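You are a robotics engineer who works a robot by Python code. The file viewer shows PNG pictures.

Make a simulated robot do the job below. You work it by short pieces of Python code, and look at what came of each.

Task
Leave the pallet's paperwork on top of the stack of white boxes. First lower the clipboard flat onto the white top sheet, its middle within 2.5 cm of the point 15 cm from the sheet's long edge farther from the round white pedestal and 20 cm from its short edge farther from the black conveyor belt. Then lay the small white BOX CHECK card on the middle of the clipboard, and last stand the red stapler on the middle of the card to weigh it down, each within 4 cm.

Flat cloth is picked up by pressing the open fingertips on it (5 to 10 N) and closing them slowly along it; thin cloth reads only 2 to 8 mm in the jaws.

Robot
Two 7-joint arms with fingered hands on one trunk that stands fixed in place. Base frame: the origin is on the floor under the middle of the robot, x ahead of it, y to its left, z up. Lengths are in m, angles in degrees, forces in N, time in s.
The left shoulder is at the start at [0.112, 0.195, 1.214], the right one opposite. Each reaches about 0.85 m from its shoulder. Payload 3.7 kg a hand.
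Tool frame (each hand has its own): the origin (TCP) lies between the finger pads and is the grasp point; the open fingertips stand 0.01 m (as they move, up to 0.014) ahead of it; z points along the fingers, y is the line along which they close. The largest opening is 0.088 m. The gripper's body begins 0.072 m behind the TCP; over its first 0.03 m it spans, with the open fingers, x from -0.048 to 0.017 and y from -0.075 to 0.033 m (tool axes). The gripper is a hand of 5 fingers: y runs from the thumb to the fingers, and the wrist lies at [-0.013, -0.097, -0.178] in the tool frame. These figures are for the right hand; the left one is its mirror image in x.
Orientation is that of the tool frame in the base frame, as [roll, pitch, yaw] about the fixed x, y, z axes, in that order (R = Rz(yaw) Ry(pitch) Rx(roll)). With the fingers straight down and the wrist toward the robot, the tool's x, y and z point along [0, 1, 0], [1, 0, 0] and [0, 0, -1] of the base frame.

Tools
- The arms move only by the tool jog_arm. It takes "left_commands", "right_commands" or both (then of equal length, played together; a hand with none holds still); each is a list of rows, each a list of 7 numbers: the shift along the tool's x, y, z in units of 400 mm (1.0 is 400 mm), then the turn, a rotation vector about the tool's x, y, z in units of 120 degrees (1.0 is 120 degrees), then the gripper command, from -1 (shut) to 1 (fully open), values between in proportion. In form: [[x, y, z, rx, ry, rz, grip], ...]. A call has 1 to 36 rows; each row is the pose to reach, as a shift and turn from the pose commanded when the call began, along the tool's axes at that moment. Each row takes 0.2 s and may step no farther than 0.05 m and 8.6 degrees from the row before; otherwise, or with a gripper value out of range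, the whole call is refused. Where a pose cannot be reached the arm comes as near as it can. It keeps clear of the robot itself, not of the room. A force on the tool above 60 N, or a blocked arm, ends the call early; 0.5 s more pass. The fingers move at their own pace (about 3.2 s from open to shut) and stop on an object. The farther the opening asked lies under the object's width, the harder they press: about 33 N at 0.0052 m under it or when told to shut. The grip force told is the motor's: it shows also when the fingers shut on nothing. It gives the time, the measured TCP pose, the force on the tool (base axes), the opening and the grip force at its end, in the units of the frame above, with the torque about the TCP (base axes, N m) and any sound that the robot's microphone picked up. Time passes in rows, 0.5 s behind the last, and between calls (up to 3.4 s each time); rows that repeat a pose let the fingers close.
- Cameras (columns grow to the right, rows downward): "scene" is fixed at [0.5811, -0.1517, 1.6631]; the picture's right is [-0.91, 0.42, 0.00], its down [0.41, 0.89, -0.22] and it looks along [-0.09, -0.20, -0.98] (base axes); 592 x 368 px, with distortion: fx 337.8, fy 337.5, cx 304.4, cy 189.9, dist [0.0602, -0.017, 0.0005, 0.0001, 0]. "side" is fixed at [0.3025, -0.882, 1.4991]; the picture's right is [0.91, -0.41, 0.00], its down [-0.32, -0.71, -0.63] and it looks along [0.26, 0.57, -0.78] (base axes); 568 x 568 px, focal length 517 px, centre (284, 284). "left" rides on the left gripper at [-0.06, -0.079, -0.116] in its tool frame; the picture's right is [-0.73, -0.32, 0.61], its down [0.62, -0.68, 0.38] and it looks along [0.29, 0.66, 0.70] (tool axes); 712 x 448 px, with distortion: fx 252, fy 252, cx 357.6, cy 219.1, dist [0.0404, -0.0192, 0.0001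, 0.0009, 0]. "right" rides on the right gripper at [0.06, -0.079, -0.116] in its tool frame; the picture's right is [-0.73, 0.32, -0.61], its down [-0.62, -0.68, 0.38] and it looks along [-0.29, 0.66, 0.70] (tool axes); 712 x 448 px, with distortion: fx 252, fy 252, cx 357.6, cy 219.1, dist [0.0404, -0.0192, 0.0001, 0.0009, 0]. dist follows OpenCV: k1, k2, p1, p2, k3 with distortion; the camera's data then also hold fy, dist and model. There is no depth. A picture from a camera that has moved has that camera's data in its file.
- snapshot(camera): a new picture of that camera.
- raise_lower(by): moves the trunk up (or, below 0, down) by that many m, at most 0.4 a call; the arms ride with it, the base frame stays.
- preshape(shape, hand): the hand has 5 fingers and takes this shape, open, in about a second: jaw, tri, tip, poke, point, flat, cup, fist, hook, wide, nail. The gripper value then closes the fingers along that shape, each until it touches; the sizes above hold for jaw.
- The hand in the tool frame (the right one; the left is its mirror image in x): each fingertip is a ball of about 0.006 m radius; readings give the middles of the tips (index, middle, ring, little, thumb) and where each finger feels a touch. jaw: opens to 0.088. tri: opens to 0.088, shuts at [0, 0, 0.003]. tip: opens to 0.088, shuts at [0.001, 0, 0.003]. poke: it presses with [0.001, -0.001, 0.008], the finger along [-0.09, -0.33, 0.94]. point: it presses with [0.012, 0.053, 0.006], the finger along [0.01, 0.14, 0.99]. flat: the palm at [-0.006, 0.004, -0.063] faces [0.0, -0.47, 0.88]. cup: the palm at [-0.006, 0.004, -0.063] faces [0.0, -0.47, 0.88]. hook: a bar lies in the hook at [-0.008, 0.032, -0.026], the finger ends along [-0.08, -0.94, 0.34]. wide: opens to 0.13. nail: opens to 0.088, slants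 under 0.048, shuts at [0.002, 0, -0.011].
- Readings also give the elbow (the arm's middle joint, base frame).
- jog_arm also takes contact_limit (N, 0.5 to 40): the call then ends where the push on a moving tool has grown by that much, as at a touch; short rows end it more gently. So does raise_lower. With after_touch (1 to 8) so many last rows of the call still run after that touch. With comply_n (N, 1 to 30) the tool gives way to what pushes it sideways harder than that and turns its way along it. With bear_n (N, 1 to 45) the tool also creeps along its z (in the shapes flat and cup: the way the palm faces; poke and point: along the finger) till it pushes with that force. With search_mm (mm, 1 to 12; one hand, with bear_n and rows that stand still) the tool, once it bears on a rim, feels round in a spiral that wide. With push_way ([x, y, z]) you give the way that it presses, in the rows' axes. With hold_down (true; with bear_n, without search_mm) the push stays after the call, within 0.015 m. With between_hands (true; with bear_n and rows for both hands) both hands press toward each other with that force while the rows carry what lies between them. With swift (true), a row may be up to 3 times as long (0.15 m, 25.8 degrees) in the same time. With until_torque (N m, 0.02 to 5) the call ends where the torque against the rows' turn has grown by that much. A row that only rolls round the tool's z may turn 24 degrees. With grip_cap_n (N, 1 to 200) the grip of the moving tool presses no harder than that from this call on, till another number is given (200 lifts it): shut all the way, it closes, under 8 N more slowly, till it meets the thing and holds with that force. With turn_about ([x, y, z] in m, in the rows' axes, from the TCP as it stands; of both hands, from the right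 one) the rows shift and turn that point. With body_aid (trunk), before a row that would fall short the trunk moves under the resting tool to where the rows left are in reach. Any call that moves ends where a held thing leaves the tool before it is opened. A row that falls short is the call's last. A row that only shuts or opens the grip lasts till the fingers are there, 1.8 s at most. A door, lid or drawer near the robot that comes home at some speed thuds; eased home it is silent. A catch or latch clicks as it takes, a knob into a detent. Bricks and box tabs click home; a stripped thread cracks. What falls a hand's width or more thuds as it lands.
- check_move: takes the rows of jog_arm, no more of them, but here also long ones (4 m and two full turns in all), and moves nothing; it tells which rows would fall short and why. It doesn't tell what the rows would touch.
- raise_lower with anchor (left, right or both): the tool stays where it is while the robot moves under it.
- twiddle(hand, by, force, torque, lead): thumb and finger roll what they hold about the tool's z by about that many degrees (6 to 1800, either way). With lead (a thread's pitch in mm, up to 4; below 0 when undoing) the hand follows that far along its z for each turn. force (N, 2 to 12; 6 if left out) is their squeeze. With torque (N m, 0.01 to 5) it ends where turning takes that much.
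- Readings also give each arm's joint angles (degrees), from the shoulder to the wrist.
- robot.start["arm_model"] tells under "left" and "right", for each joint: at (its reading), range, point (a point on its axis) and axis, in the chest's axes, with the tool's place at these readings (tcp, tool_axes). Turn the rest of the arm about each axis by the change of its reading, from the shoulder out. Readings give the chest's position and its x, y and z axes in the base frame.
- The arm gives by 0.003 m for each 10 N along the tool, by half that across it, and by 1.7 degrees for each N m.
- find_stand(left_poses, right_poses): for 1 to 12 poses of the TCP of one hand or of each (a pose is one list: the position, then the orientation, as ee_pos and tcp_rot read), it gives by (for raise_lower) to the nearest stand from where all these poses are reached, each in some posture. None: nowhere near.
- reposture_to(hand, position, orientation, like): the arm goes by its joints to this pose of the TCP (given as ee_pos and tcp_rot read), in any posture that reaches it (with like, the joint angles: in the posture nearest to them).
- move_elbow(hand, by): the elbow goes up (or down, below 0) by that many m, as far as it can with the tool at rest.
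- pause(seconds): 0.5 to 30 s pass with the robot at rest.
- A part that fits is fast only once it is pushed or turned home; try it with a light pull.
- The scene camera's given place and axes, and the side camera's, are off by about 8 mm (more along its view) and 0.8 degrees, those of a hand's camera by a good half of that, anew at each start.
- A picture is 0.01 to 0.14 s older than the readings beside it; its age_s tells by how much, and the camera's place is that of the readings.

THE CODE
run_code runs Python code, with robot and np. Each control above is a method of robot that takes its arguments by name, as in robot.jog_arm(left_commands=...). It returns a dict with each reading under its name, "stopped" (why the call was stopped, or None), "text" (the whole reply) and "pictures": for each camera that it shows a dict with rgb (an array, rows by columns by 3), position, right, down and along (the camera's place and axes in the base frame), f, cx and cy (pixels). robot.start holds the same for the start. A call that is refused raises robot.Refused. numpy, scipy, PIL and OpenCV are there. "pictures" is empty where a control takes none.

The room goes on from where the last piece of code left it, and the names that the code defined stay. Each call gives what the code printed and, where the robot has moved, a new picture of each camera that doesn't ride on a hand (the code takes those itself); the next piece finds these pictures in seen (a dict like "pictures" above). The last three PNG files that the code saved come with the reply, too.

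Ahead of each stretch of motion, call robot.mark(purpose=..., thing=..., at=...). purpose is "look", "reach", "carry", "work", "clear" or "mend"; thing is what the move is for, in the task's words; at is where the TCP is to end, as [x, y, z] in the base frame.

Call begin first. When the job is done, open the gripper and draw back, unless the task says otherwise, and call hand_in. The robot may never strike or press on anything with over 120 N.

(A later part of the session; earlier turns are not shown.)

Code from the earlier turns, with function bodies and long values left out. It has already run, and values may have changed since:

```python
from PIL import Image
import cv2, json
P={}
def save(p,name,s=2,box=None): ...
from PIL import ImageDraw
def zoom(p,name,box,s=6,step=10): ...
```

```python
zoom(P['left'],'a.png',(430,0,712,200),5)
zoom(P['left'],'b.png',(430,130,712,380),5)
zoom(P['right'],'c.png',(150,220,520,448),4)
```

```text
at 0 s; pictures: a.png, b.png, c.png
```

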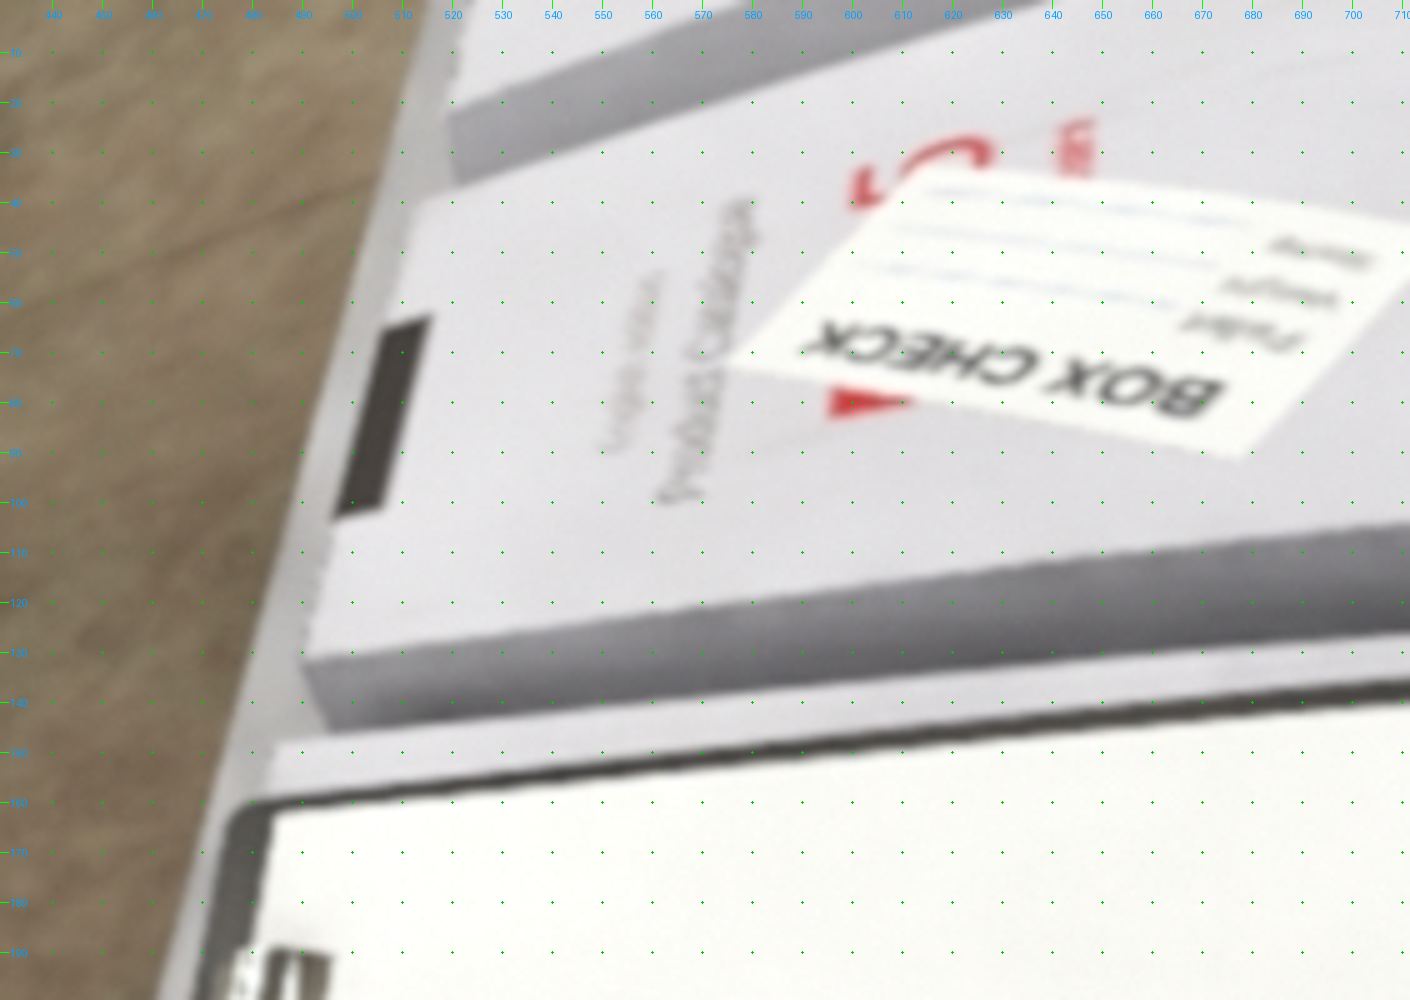

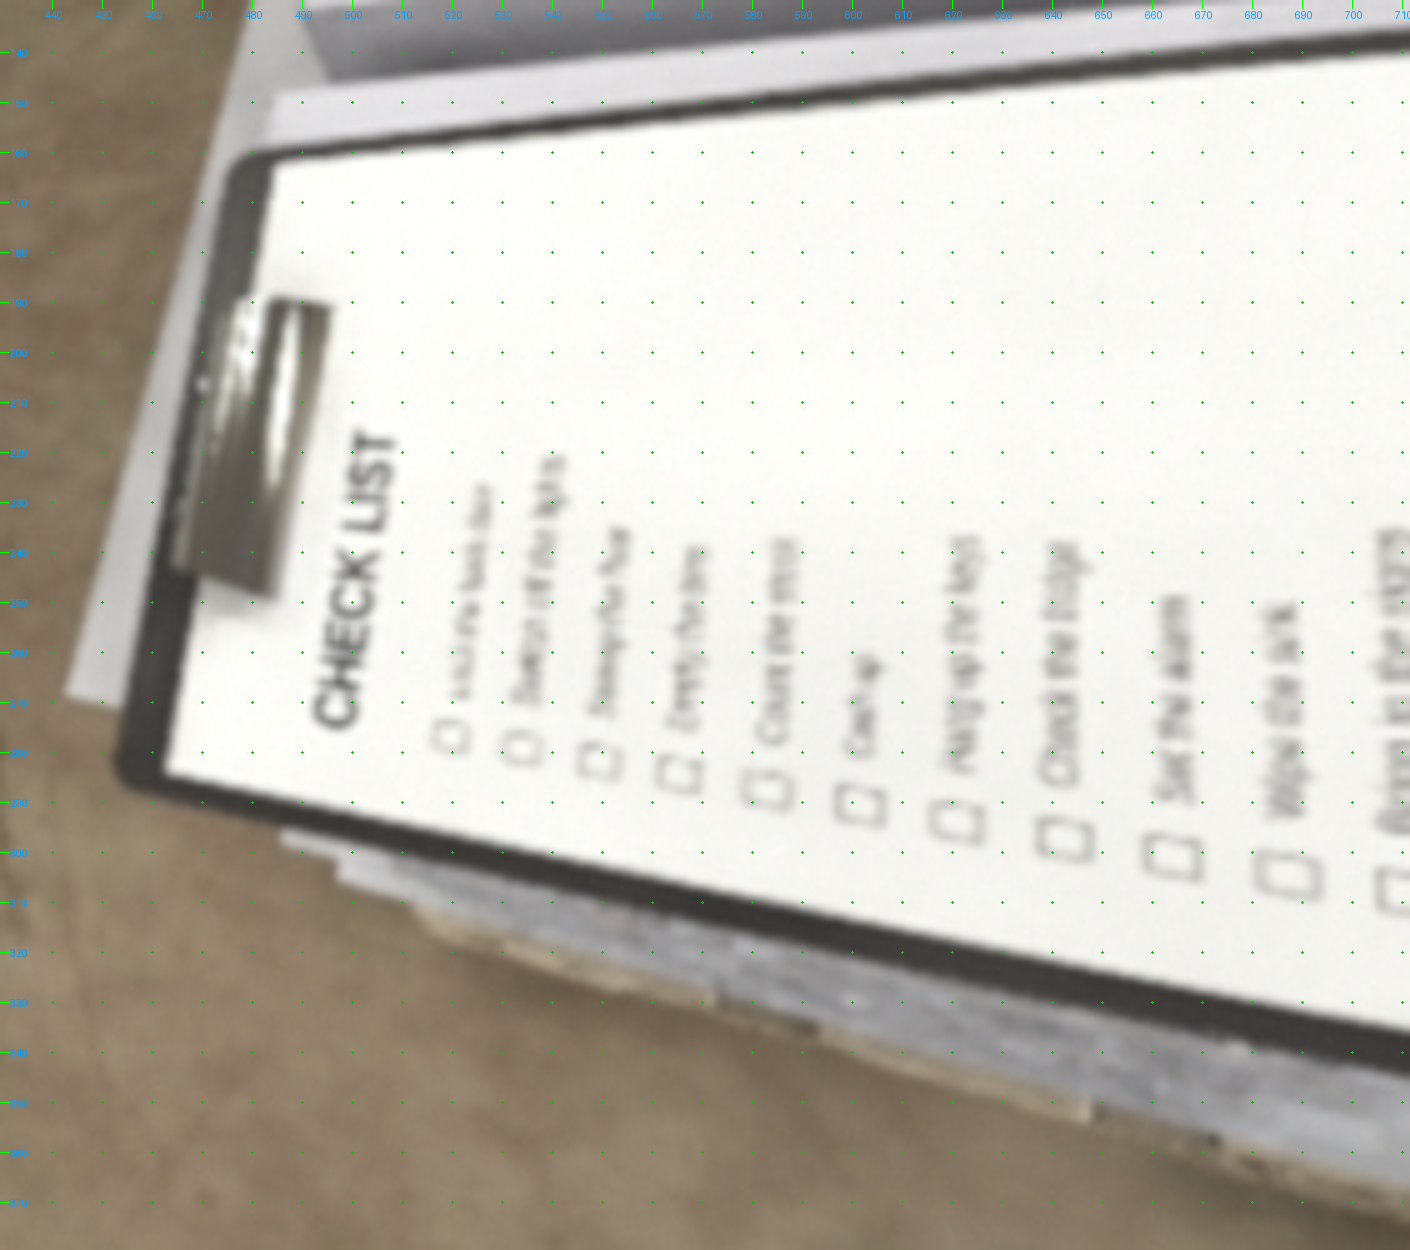

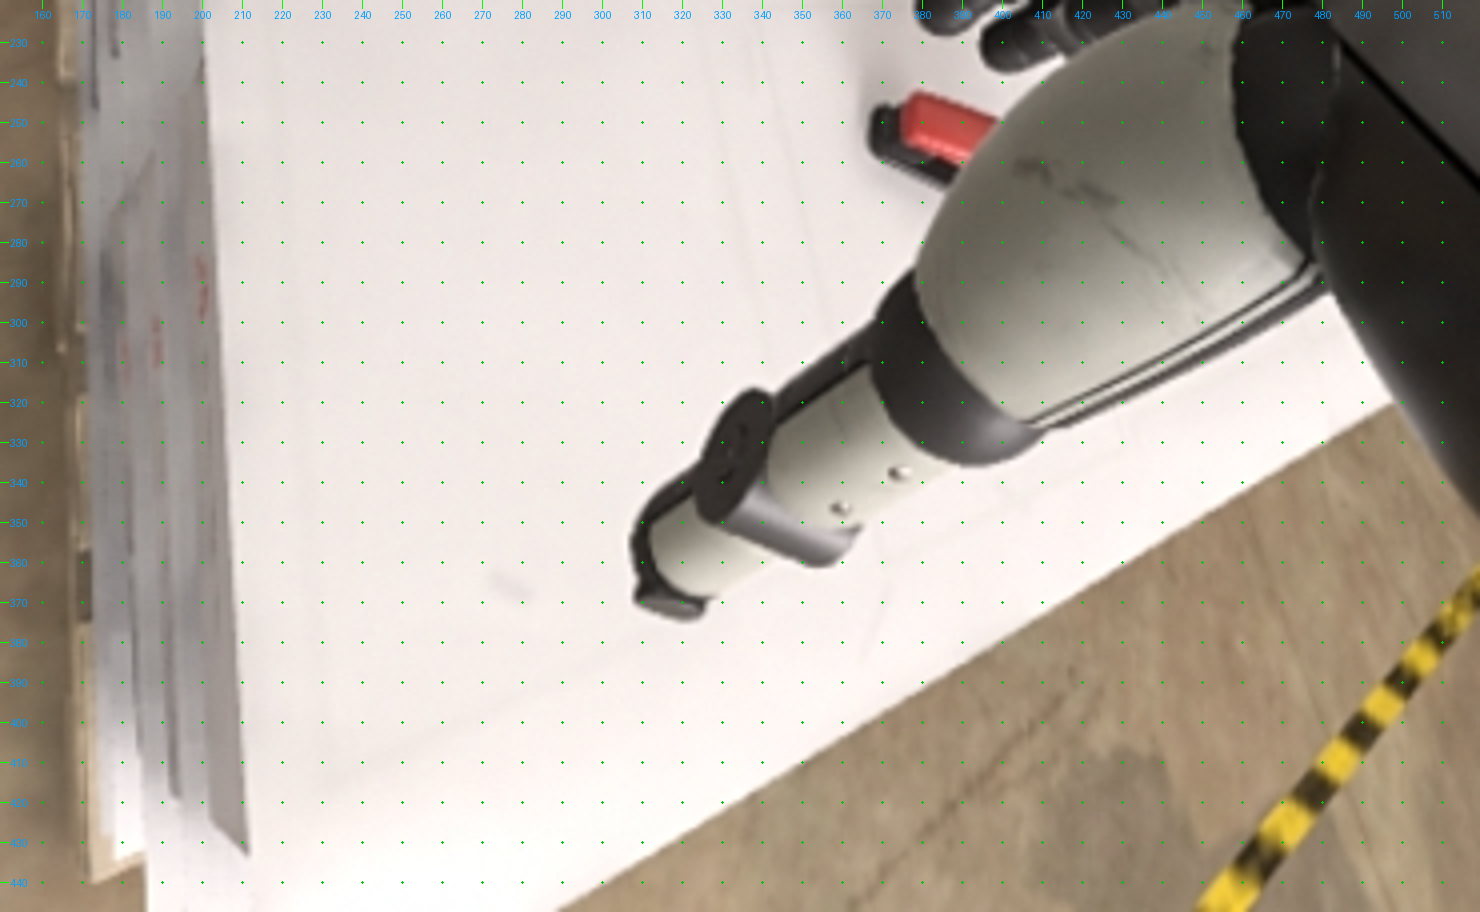

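```python
from scipy.spatial.transform import Rotation as Rot, Slerp
from scipy.optimize import least_squares
np.set_printoptions(precision=4,suppress=True,linewidth=160)
def cam(p,d=None):
    R=np.array([p['right'],p['down'],p['along']],float).T
    U,_,Vt=np.linalg.svd(R);R=U@Vt
    t=np.array(p['position'],float)
    if d is not None:
        t=t+R@d[:3]; R=R@Rot.from_rotvec(d[3:]).as_matrix()
    K=np.array([[p['f'],0,p['cx']],[0,p.get('fy',p['f']),p['cy']],[0,0,1.]])
    return dict(R=R,t=t,K=K,D=np.array(p.get('dist',np.zeros(5)),float))
def proj(c,X):
    X=np.atleast_2d(np.array(X,float)); Y=(X-c['t'])@c['R']
    x=Y[:,0]/Y[:,2];y=Y[:,1]/Y[:,2];k1,k2,p1,p2,k3=c['D'];r2=x*x+y*y
    g=1+k1*r2+k2*r2*r2+k3*r2**3
    xd=x*g+2*p1*x*y+p2*(r2+2*x*x); yd=y*g+p1*(r2+2*y*y)+2*p2*x*y
    return np.stack([c['K'][0,0]*xd+c['K'][0,2],c['K'][1,1]*yd+c['K'][1,2]],1).squeeze()
def ray(c,uv):
    q=cv2.undistortPointsIter(np.array([[uv]],float),c['K'],c['D'],None,None,(3,100,1e-9))[0,0]
    v=c['R']@np.array([q[0],q[1],1]);return v/np.linalg.norm(v)
def onz(c,uv,z):
    v=ray(c,uv);return c['t']+v*(z-c['t'][2])/v[2]
def tri(obs):
    A=np.zeros((3,3));b=np.zeros(3)
    for c,uv in obs:
        v=ray(c,uv);M=np.eye(3)-np.outer(v,v);A+=M;b+=M@c['t']
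    return np.linalg.solve(A,b)
O={
'pTL':dict(scene=(306.8,323.2),side=(264.8,177.5),left=(462.3,284)),
'pTR':dict(scene=(233.2,295.3),side=(353.5,199.5),left=(484.5,162.3),right=(292.3,39.3)),
'pBL':dict(scene=(341.7,219.2),side=(208.5,270.3),right=(197.7,134.5)),
'pBR':dict(scene=(272.3,194.3),side=(310.3,300.3),right=(325,154.3)),
'cTL':dict(scene=(236,213),side=(363,279.5),left=(678,91.5),right=(343.5,126.3)),
'cTR':dict(scene=(198.8,239),side=(411.5,252.3),left=(574.5,72.3),right=(354.5,98)),
'cBL':dict(scene=(222.3,192.5),side=(389.3,305.3),right=(369.5,147)),
'cBR':dict(scene=(185,218),side=(437.3,275.5),left=(614,32)),
'b2nl':dict(scene=(256.8,189.3),side=(336,309),right=(343.5,158.3)),
'b2fl':dict(scene=(211.3,287.5),side=(383.3,207.3),left=(489.5,132),right=(316.3,51.5)),
'b2fr':dict(side=(480.7,234.5),right=(378,83),left=(513,40)),
'b2nr':dict(side=(448.5,348),right=(407.5,171.5)),
'b1fr':dict(scene=(222,293),side=(368.3,202.5),left=(485,148.3),right=(303,44)),
'b1nr':dict(side=(320.3,302.5),right=(331.3,156.5)),
'b1nlb':dict(side=(225.3,303.7),right=(198.5,171)),
'b1nrb':dict(side=(317.3,336),right=(306.5,183)),
'b2nlb':dict(scene=(261.5,196),side=(332,342),right=(317.5,184)),
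'm1':dict(scene=(344,122),side=(179.3,467.3),right=(277,366)),
'm2':dict(scene=(270,104.7),side=(327.5,508.5)),
'sc':dict(scene=(379.5,107),side=(101.3,505.3),right=(211.5,433)),
'sf':dict(scene=(285.3,340.5),left=(442.5,268)),
}
C0={k:cam(P[k]) for k in P}
for n,o in O.items():
    X=tri([(C0[k],uv) for k,uv in o.items()])
    print(n,X,[ (k,np.round(proj(C0[k],X)-uv,1).tolist()) for k,uv in o.items()])
def pose(r,h):
    return np.array(r[h+'_ee_pos'],float),Rot.from_euler('xyz',r[h+'_tcp_rot'],degrees=True).as_matrix()
for h in ['left','right']:
    p,R=pose(robot.start,h)
    T=np.array(robot.start[h+'_fingertips'])@R.T+p
    for k in ['scene','side',h]: print(h,k,np.round(proj(C0[k],T),1).tolist())
zoom(P['side'],'a.png',(170,0,290,90),10)
zoom(P['side'],'b.png',(70,240,190,340),10)
zoom(P['left'],'c.png',(280,150,440,380),5)
```

```text
pTL [ 0.6434 -0.0158  0.7298] [('scene', [-2.1, 1.7]), ('side', [-1.9, -0.5]), ('left', [3.7, 0.5])]
pTR [ 0.7925 -0.1609  0.7238] [('scene', [-2.9, 1.4]), ('side', [-2.7, 0.5]), ('left', [3.0, -0.1]), ('right', [-0.1, -0.6])]
pBL [ 0.4366 -0.2217  0.7229] [('scene', [-0.9, 0.2]), ('side', [-1.5, 0.0]), ('right', [0.3, 0.1])]
pBR [ 0.5854 -0.3684  0.721 ] [('scene', [-1.3, 0.5]), ('side', [-2.4, -0.1]), ('right', [0.8, 0.8])]
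cTL [ 0.7022 -0.3626  0.7172] [('scene', [-2.1, 1.1]), ('side', [-2.7, -0.1]), ('left', [2.4, 0.2]), ('right', [0.7, 0.7])]
cTR [ 0.8253 -0.3403  0.7175] [('scene', [-3.5, 1.0]), ('side', [-3.9, -0.1]), ('left', [2.6, 0.8]), ('right', [0.8, 0.5])]
cBL [ 0.7147 -0.4366  0.7174] [('scene', [-2.4, 0.1]), ('side', [-3.5, -0.3]), ('right', [0.1, 0.8])]
cBR [ 0.8381 -0.4137  0.7174] [('scene', [-3.5, 0.0]), ('side', [-3.6, -0.0]), ('left', [2.0, 0.9])]
b2nl [ 0.621  -0.4025  0.7159] [('scene', [-1.8, 0.5]), ('side', [-3.0, -0.2]), ('right', [0.6, 0.8])]
b2fl [ 0.8404 -0.2048  0.7195] [('scene', [-3.6, 1.5]), ('side', [-3.7, 0.4]), ('left', [2.8, -0.5]), ('right', [-0.0, -0.0])]
b2fr [ 0.992  -0.3604  0.7152] [('side', [-0.7, 0.5]), ('right', [0.3, 0.2]), ('left', [-1.0, -0.1])]
b2nr [ 0.7703 -0.56    0.7107] [('side', [0.1, -0.3]), ('right', [-0.0, 0.2])]
b1fr [ 0.8183 -0.1789  0.7204] [('scene', [-3.0, 1.6]), ('side', [-3.4, 0.4]), ('left', [2.3, -0.2]), ('right', [0.4, 0.2])]
b1nr [ 0.6067 -0.3782  0.7114] [('side', [-0.2, 0.8]), ('right', [0.1, -0.8])]
b1nlb [ 0.4629 -0.2237  0.6014] [('side', [0.1, -0.2]), ('right', [-0.0, 0.3])]
b1nrb [ 0.6061 -0.38    0.6011] [('side', [0.0, -0.0]), ('right', [-0.0, 0.0])]
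b2nlb [ 0.6204 -0.4043  0.6062] [('scene', [-1.7, 0.6]), ('side', [-2.9, -0.7]), ('right', [0.8, 1.3])]
m1 [ 0.2662 -0.5204  0.6014] [('scene', [-0.8, 0.7]), ('side', [-0.7, -0.8]), ('right', [0.6, 2.4])]
m2 [ 0.4661 -0.6868  0.5986] [('scene', [-1.1, -0.0]), ('side', [-2.3, 0.1])]
sc [ 0.1413 -0.5101  0.5827] [('scene', [-2.8, 6.0]), ('side', [6.9, -10.2]), ('right', [2.1, 35.9])]
sf [0.7127 0.0093 0.6602] [('scene', [0.3, 0.6]), ('left', [0.7, -0.5])]
left scene [[304.4, 354.0], [307.2, 361.9], [310.3, 370.3], [314.9, 380.3], [355.2, 331.8]]
left side [[258.8, 63.1], [256.5, 60.2], [253.8, 55.2], [249.8, 44.1], [207.8, 72.7]]
left left [[342.5, 208.4], [330.0, 220.1], [314.4, 229.5], [286.5, 234.9], [393.2, 354.0]]
right scene [[355.4, 118.1], [352.0, 113.2], [349.8, 107.6], [349.2, 99.1], [392.6, 98.9]]
right side [[162.7, 288.5], [166.7, 296.2], [168.8, 302.0], [167.5, 302.1], [91.6, 314.6]]
right right [[372.0, 206.0], [385.7, 217.9], [400.8, 227.8], [429.4, 232.9], [322.0, 349.4]]
at 0 s; pictures: a.png, b.png, c.png
```

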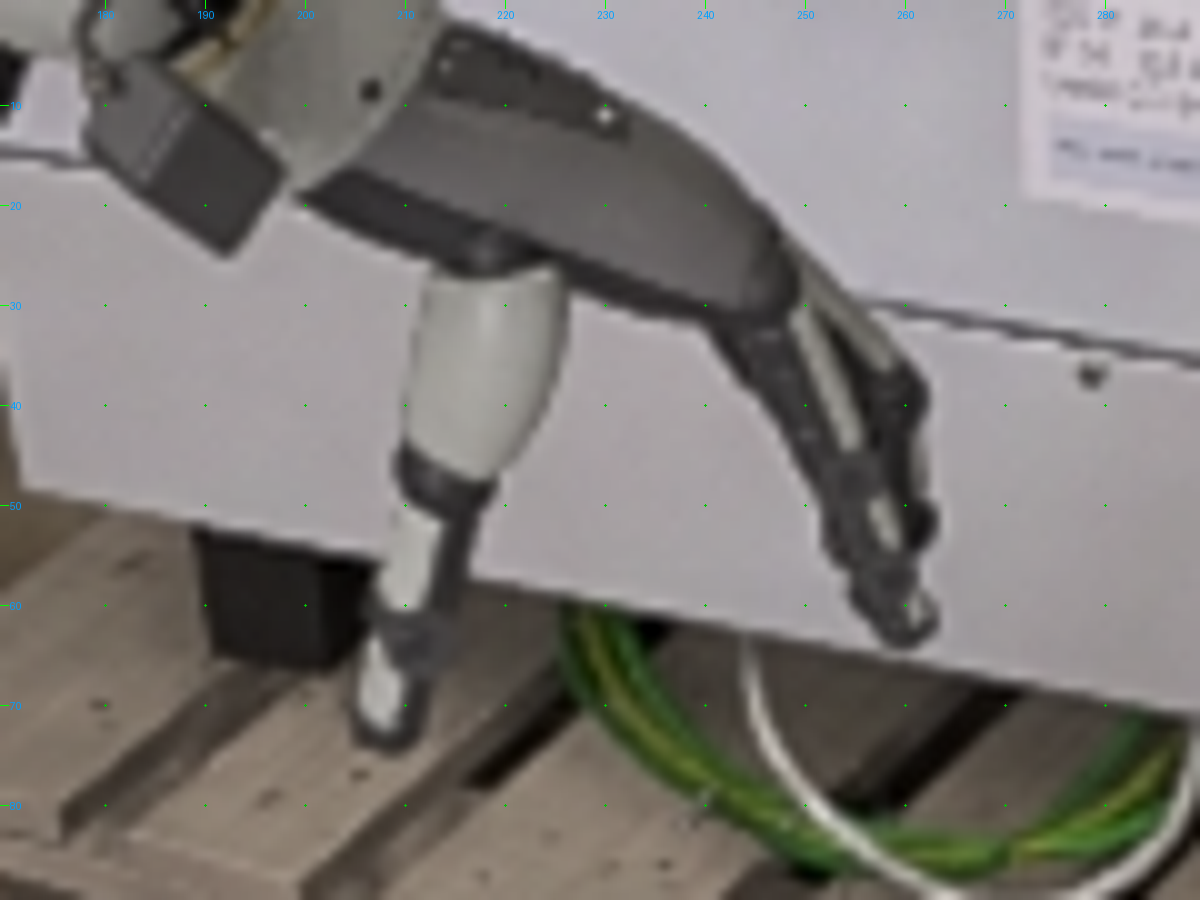

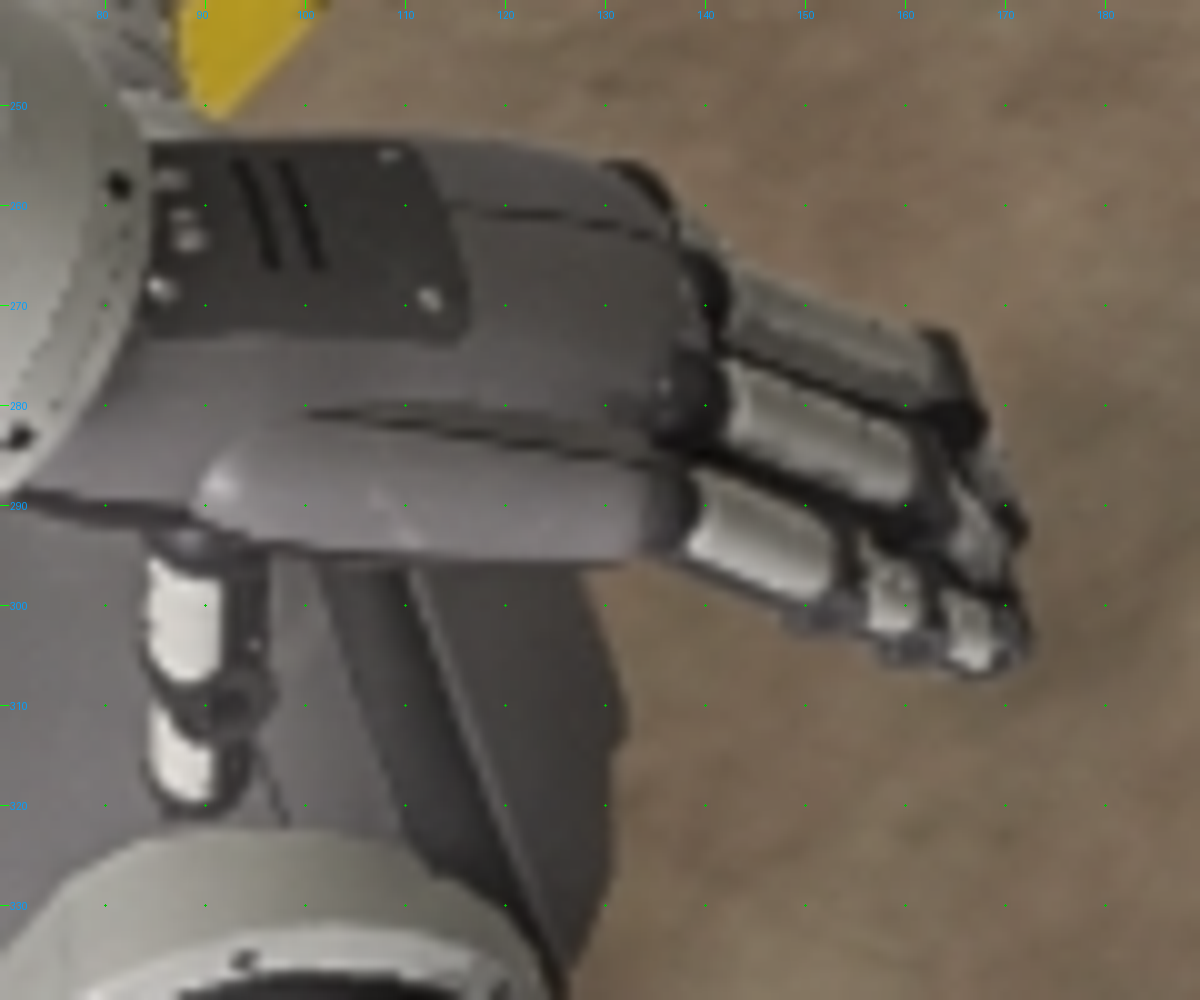

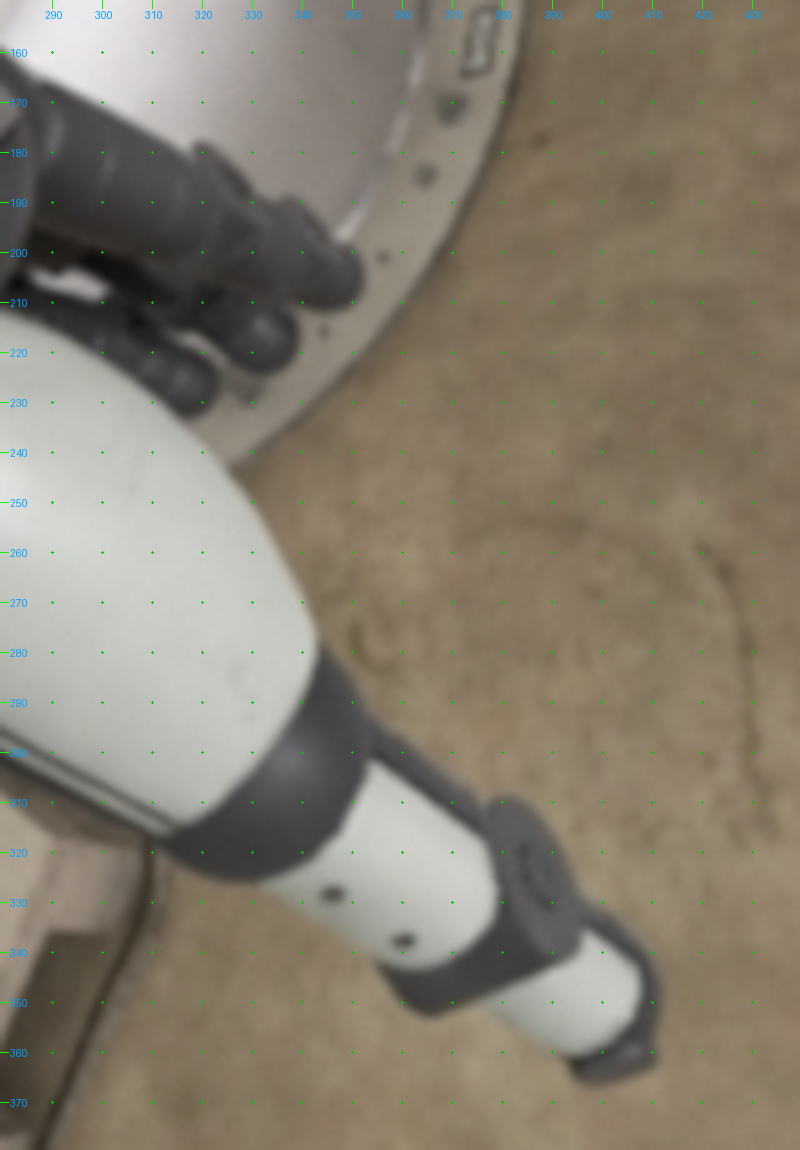

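```python
O['sc'].pop('right',None)
pL,RL=pose(robot.start,'left');pR,RR=pose(robot.start,'right')
TL=np.array(robot.start['left_fingertips'])@RL.T+pL; TR=np.array(robot.start['right_fingertips'])@RR.T+pR
known=[('side',TL[0],(260,61.3),1.2),('side',TL[4],(208.5,71),1.2),('side',TR[4],(90,316.5),1.5),('side',TR[3],(167.5,303),1.5),
('scene',TR[0],(355,117),1.),('scene',TR[4],(392.3,97.5),1.),('scene',TR[3],(348.5,98.3),1.),
('left',TL[0],(345,204.5),2),('left',TL[1],(332,217),2),('left',TL[2],(316,226),2),
('right',TR[0],(372,209),2),('right',TR[1],(385.5,221),2),('right',TR[2],(401.5,230.5),2)]
names=list(O);cams=['scene','side','left','right']
planes={'paper':['pTL','pTR','pBL','pBR'],'box':['cTL','cTR','cBL','cBR','b2nl','b2fl','b2fr','b2nr','b1fr','b1nr'],'sheet':['b1nlb','b1nrb','b2nlb','m1','m2']}
X0=np.array([tri([(C0[k],uv) for k,uv in O[n].items()]) for n in names])
def res(x):
    d=x[:24].reshape(4,6);X=x[24:].reshape(-1,3);r=[]
    C={k:cam(P[k],d[i]) for i,k in enumerate(cams)}
    for i,k in enumerate(cams):
        s=1 if i<2 else .6
        r+=list(d[i,:3]/(np.array([.004,.004,.007])*s))+list(d[i,3:]/(np.radians(.5)*s))
    for n,Xi in zip(names,X):
        for k,uv in O[n].items(): r+=list((proj(C[k],Xi)-uv)/0.6)
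    for k,Xk,uv,s in known: r+=list((proj(C[k],Xk)-uv)/s)
    for pl in planes.values():
        z=np.array([X[names.index(n),2] for n in pl]); r+=list((z-z.mean())/0.001)
    return np.array(r)
sol=least_squares(res,np.r_[np.zeros(24),X0.ravel()],loss='soft_l1')
dC=dict(zip(cams,sol.x[:24].reshape(4,6)));XX=dict(zip(names,sol.x[24:].reshape(-1,3)))
C={k:cam(P[k],dC[k]) for k in cams}
for k in cams: print(k,dC[k][:3],np.degrees(dC[k][3:]))
for n in names: print(n,XX[n],[ (k,np.round(proj(C[k],XX[n])-uv,1).tolist()) for k,uv in O[n].items()])
def ortho(p,c,z,xr,yr,s=1000):
    xs=np.arange(xr[0],xr[1],1/s);ys=np.arange(yr[1],yr[0],-1/s)
    G=np.stack(np.meshgrid(xs,ys),-1);G=np.concatenate([G,np.full(G.shape[:2]+(1,),z)],-1)
    uv=proj(c,G.reshape(-1,3)).reshape(G.shape[0],G.shape[1],2).astype(np.float32)
    Y=(G-c['t'])@c['R']; bad=(Y[...,2]<0.01)|(np.hypot(Y[...,0],Y[...,1])>2*Y[...,2]); uv[bad]=-10
    I=Image.fromarray(cv2.remap(p['rgb'],uv[...,0],uv[...,1],cv2.INTER_CUBIC));d=ImageDraw.Draw(I)
    for x in np.arange(np.ceil(xr[0]*20)/20,xr[1],.05):
        d.text(((x-xr[0])*s-10,2),'%.2f'%x,fill=(0,120,255))
        for y in np.arange(np.ceil(yr[0]*20)/20,yr[1],.05):
            X=(x-xr[0])*s;Yy=(yr[1]-y)*s;d.ellipse([X-1,Yy-1,X+1,Yy+1],fill=(0,200,0))
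    for y in np.arange(np.ceil(yr[0]*20)/20,yr[1],.05): d.text((2,(yr[1]-y)*s-5),'%.2f'%y,fill=(0,120,255))
    return I
zs=XX['m1'][2];zb=XX['cTL'][2]
ortho(P['scene'],C['scene'],zs,(0,1.2),(-1.0,0.15)).save('a.png')
ortho(P['side'],C['side'],zs,(0,1.2),(-1.0,0.15)).save('b.png')
ortho(P['side'],C['side'],zb,(0.35,1.05),(-0.65,0.05),1600).save('c.png')
```

```text
scene [ 0.001   0.0003 -0.0162] [-0.3664 -0.3228  0.3806]
side [-0.0008 -0.0019  0.0104] [-0.0402 -0.1155 -0.001 ]
left [-0.0009  0.0018  0.0002] [-0.1913 -0.1402  0.0509]
right [ 0.0001 -0.0024 -0.002 ] [-0.1984 -0.1307 -0.207 ]
pTL [ 0.6491 -0.0066  0.7178] [('scene', [-0.2, 0.2]), ('side', [0.2, 0.2]), ('left', [0.0, 0.2])]
pTR [ 0.7987 -0.1558  0.7174] [('scene', [0.0, -0.0]), ('side', [0.4, 0.1]), ('left', [0.2, -0.1]), ('right', [-0.5, -0.4])]
pBL [ 0.4395 -0.217   0.7174] [('scene', [-0.2, -0.7]), ('side', [0.1, 0.1]), ('right', [-0.2, -0.2])]
pBR [ 0.5889 -0.365   0.7175] [('scene', [0.4, 0.2]), ('side', [0.1, -0.1]), ('right', [0.1, 0.1])]
cTL [ 0.7049 -0.3596  0.7139] [('scene', [0.6, 0.3]), ('side', [-0.1, -0.0]), ('left', [-0.2, -0.2]), ('right', [0.2, 0.5])]
cTR [ 0.8302 -0.3375  0.7137] [('scene', [-0.3, 0.2]), ('side', [-0.2, -0.3]), ('left', [0.1, 0.2]), ('right', [0.7, 0.2])]
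cBL [ 0.7191 -0.434   0.714 ] [('scene', [-0.1, -0.1]), ('side', [0.1, -0.1]), ('right', [-0.2, 0.3])]
cBR [ 0.8423 -0.4112  0.7141] [('scene', [-0.0, -0.5]), ('side', [0.2, -0.0]), ('left', [-0.0, 0.3])]
b2nl [ 0.6245 -0.3997  0.7134] [('scene', [0.0, 0.0]), ('side', [-0.2, -0.2]), ('right', [0.4, 0.1])]
b2fl [ 0.847  -0.2001  0.7136] [('scene', [-0.4, 0.3]), ('side', [-0.3, -0.1]), ('left', [0.3, -0.4]), ('right', [-0.4, -0.0])]
b2fr [ 0.9887 -0.3562  0.7139] [('side', [0.0, 0.1]), ('right', [-0.2, -0.1]), ('left', [-0.0, -0.1])]
b2nr [ 0.7645 -0.5563  0.7137] [('side', [0.0, -0.2]), ('right', [0.1, 0.2])]
b1fr [ 0.8247 -0.174   0.714 ] [('scene', [0.1, 0.1]), ('side', [-0.2, 0.0]), ('left', [-0.2, -0.1]), ('right', [0.0, 0.4])]
b1nr [ 0.6037 -0.3761  0.7137] [('side', [-0.2, 0.6]), ('right', [0.1, -1.0])]
b1nlb [ 0.4615 -0.2218  0.6017] [('side', [0.0, -0.1]), ('right', [-0.0, 0.1])]
b1nrb [ 0.6036 -0.3775  0.602 ] [('side', [0.2, 0.3]), ('right', [-0.3, -0.1])]
b2nlb [ 0.6246 -0.4011  0.6016] [('scene', [0.1, 0.3]), ('side', [-0.0, -0.3]), ('right', [0.3, 0.4])]
m1 [ 0.2675 -0.5174  0.6015] [('scene', [0.0, -0.1]), ('side', [-0.2, -0.0]), ('right', [0.1, -0.1])]
m2 [ 0.4687 -0.6826  0.6017] [('scene', [0.1, -0.0]), ('side', [0.1, -0.0])]
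sc [ 0.1294 -0.5188  0.5872] [('scene', [-0.3, 0.1]), ('side', [-0.1, -0.0])]
sf [0.7332 0.0242 0.6085] [('scene', [-0.1, -0.2]), ('left', [-0.1, 0.1])]
at 0 s; pictures: a.png, b.png, c.png
```

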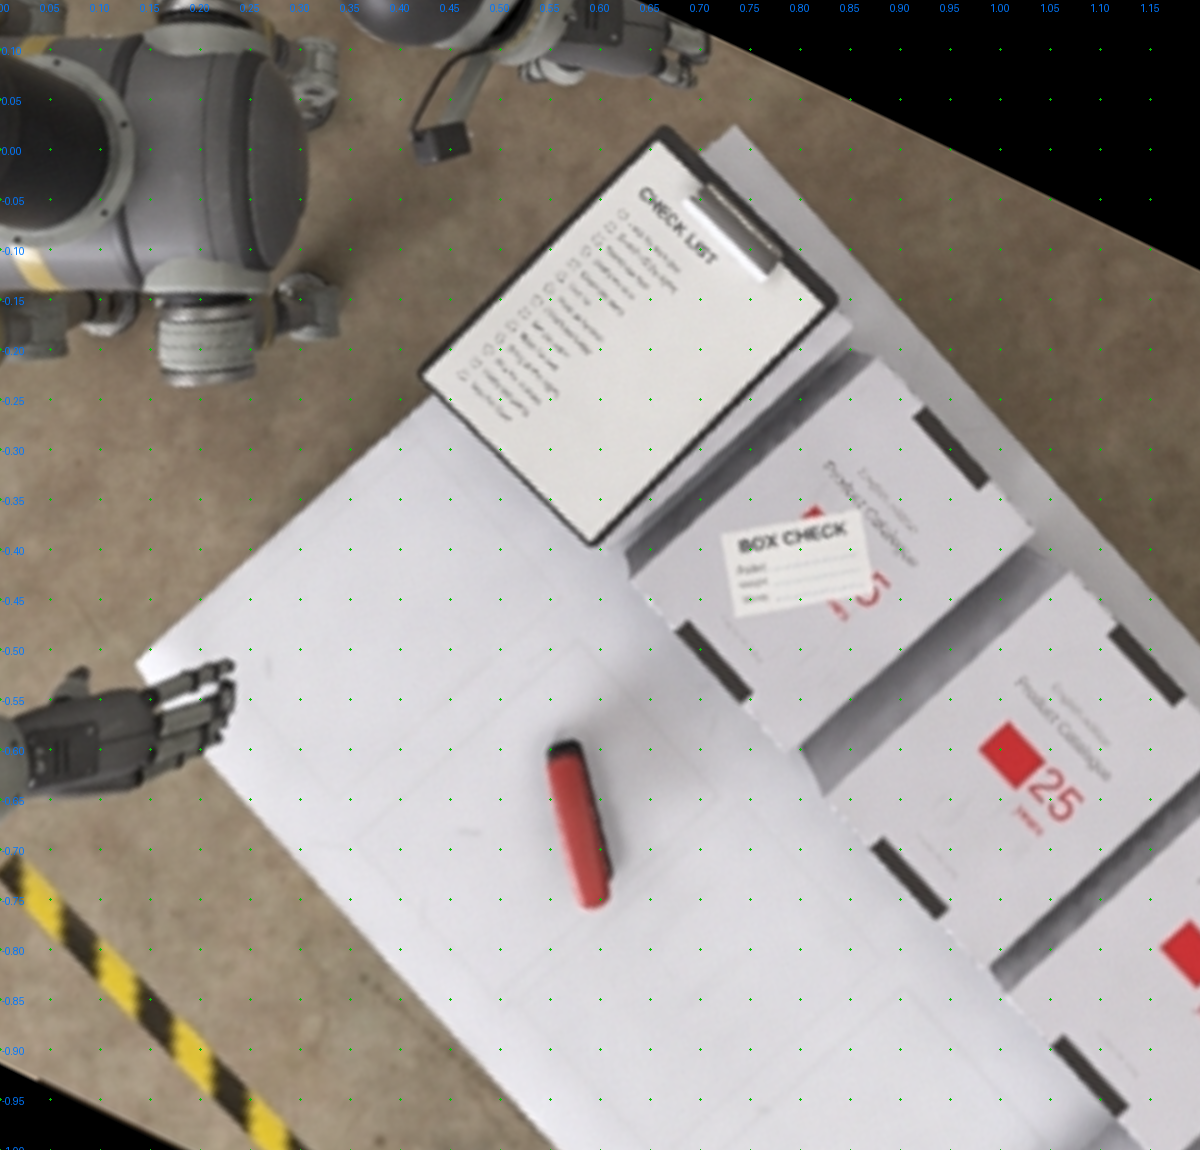

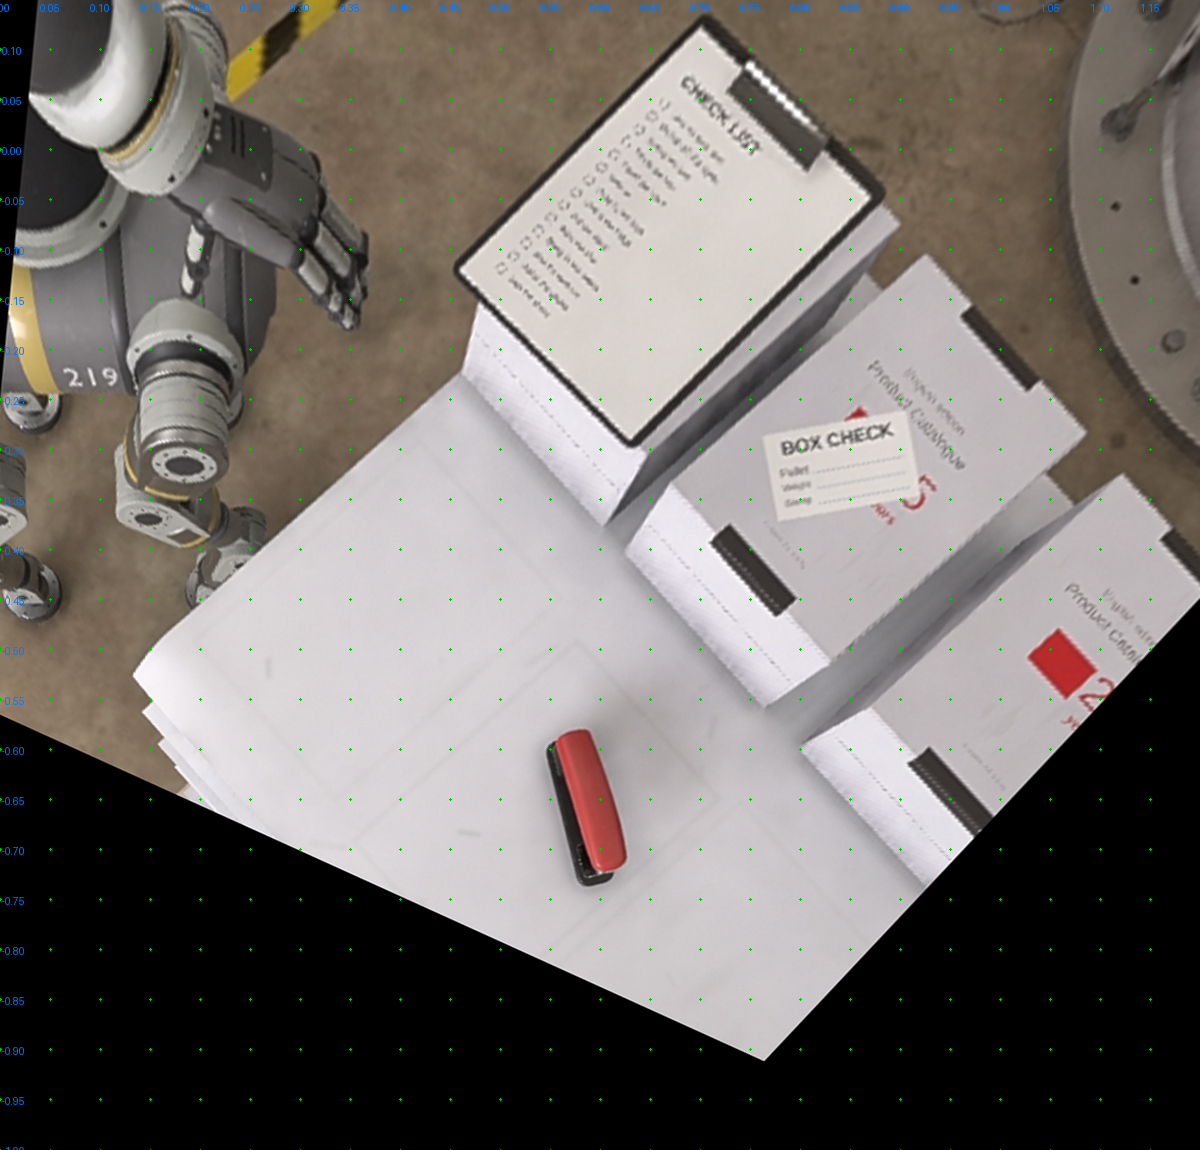

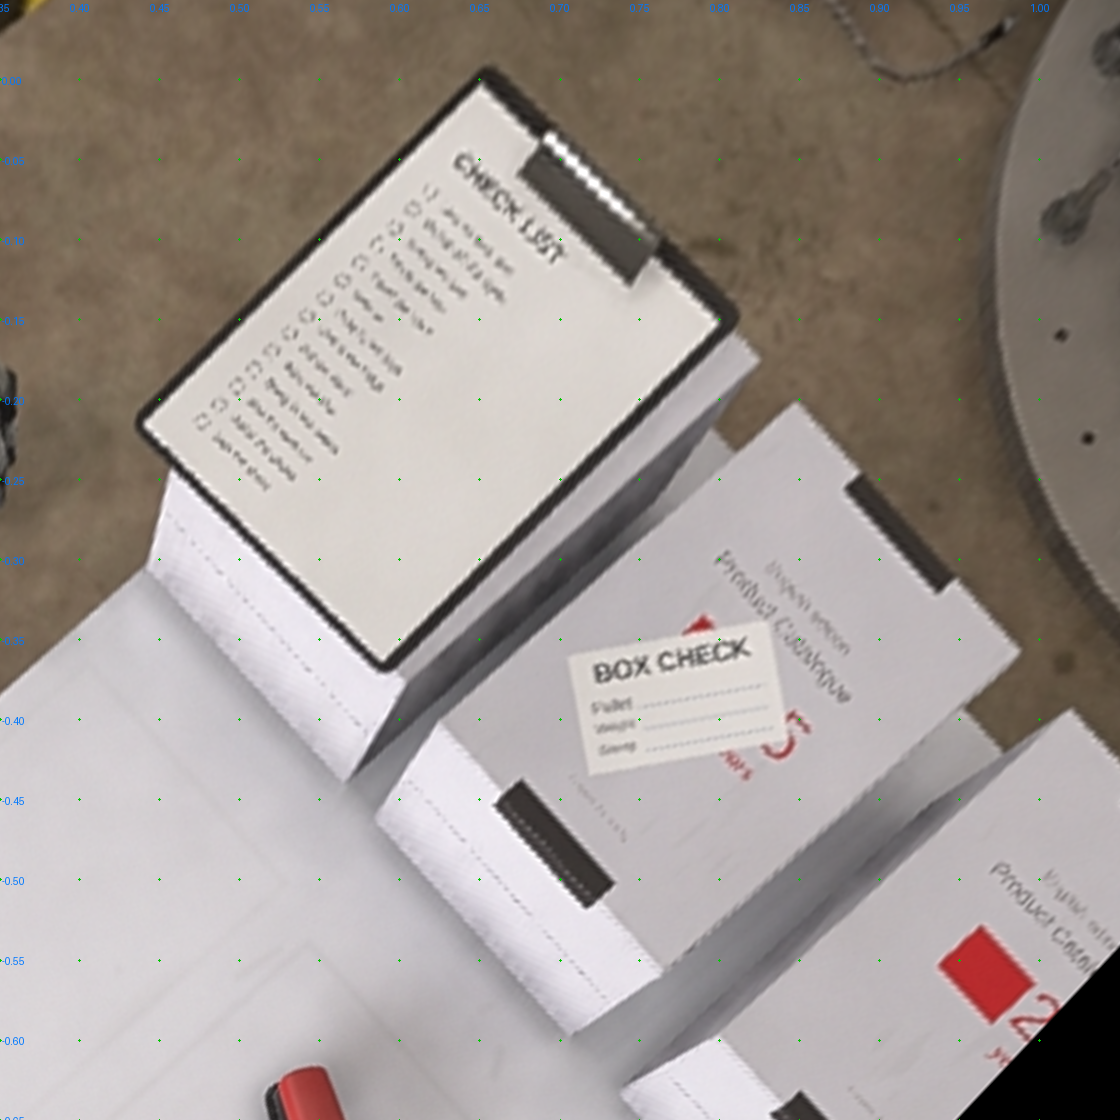

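```python
from scipy.ndimage import map_coordinates
def edge(p,c,z,A,B,w=0.015,n=25,sign=None,chan=None):
    A=np.array(A,float);B=np.array(B,float);t=(B-A)/np.linalg.norm(B-A);nn=np.array([-t[1],t[0]])
    g=p['rgb'].astype(float).mean(2) if chan is None else p['rgb'][...,chan].astype(float);out=[]
    s=np.arange(-w,w,0.0003)
    for a in np.linspace(0,1,n):
        Q=A+(B-A)*a+s[:,None]*nn;uv=proj(c,np.c_[Q,np.full(len(s),z)])
        if uv.min()<1 or uv[:,0].max()>g.shape[1]-2 or uv[:,1].max()>g.shape[0]-2: continue
        v=map_coordinates(g,[uv[:,1],uv[:,0]],order=3);d=np.gradient(v)
        d=np.abs(d) if sign is None else d*sign
        out.append(Q[np.argmax(d)])
    out=np.array(out);m=out.mean(0);t2=np.linalg.svd(out-m)[2][0];t2*=np.sign(t2@t)
    return m,t2,np.std((out-m)@np.array([-t2[1],t2[0]]))
def inter(l1,l2):
    a=np.linalg.solve(np.c_[l1[1],-l2[1]],l2[0]-l1[0]);return l1[0]+a[0]*l1[1]
ang=lambda t:np.degrees(np.arctan2(t[1],t[0]))
L={}
for k in ['scene','side','right']:
    L[k,'s']=edge(P[k],C[k],zs,(0.2,-0.455),(0.41,-0.268));print(k,'short',L[k,'s'],ang(L[k,'s'][1]))
for k,A,B in [('scene',(0.24,-0.64),(0.55,-0.99)),('right',(0.24,-0.64),(0.5,-0.935))]:
    L[k,'l']=edge(P[k],C[k],zs,A,B);print(k,'long',L[k,'l'],ang(L[k,'l'][1]),inter(L[k,'s'],L[k,'l']))
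S0=inter(L['scene','s'],L['scene','l']);v2=L['scene','l'][1];u2=np.array([-v2[1],v2[0]])
goal=S0+0.15*u2+0.2*v2;print('goal',goal,u2,v2)
uvc=lambda X:np.array([(np.array(X)[:2]-S0)@u2,(np.array(X)[:2]-S0)@v2])
for n in names: print(n,uvc(XX[n]))
for k in ['scene','side','right']: print(k,uvc(L[k,'s'][0]))
print('belt dir',ray(C['right'],(650,100)),'pedestal',onz(C['side'],(540,210),0))
print('hip',tri([(C['scene'],(405,190)),(C['side'],(105,388))]))
ortho(P['left'],C['left'],zb+.003,(0.38,0.9),(-0.45,0.05),2000).save('a.png')
ortho(P['right'],C['right'],zb+.003,(0.38,0.9),(-0.55,0.05),2000).save('b.png')
ortho(P['scene'],C['scene'],zb+.003,(0.38,0.9),(-0.55,0.05),2000).save('c.png')
```

```text
scene short (array([ 0.3031, -0.3593]), array([0.7444, 0.6678]), np.float64(0.0003691428439336512)) 41.89646799566387
side short (array([ 0.3039, -0.3602]), array([0.745 , 0.6671]), np.float64(0.0002360903494357856)) 41.84229686412877
right short (array([ 0.3033, -0.3596]), array([0.7462, 0.6658]), np.float64(0.00023818726565919102)) 41.7418583292882
scene long (array([ 0.3926, -0.8171]), array([ 0.669 , -0.7432]), np.float64(0.0004479717302356439)) -48.00670914442754 [ 0.1246 -0.5194]
right long (array([ 0.3662, -0.7909]), array([ 0.6661, -0.7459]), np.float64(0.00036747963793980405)) -48.23321698284318 [ 0.124  -0.5197]
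goal [ 0.3699 -0.5677] [0.7432 0.669 ] [ 0.669  -0.7432]
pTL [ 0.7329 -0.0302]
pTR [0.7443 0.1807]
pBL [ 0.4364 -0.0141]
pBR [0.4483 0.1959]
cTL [0.5382 0.2695]
cTR [0.6461 0.3369]
cBL [0.499  0.3342]
cBR [0.6058 0.3998]
b2nl [0.4516 0.2455]
b2fl [0.7505 0.246 ]
b2fr [0.7514 0.4569]
b2nr [0.4509 0.4555]
b1fr [0.7514 0.2116]
b1nr [0.452  0.2141]
b1nlb [0.4495 0.0042]
b1nrb [0.4509 0.215 ]
b2nlb [0.4508 0.2465]
m1 [0.1075 0.0941]
m2 [0.1465 0.3515]
sc [0.004  0.0028]
sf [0.8161 0.0032]
scene [0.2397 0.0004]
side [0.2397 0.0016]
right [0.2397 0.0008]
belt dir [ 0.8479 -0.5199  0.1041] pedestal [1.9299 0.1325 0.    ]
hip [ 0.1591 -0.2321  0.4771]
at 0 s; pictures: a.png, b.png, c.png
```

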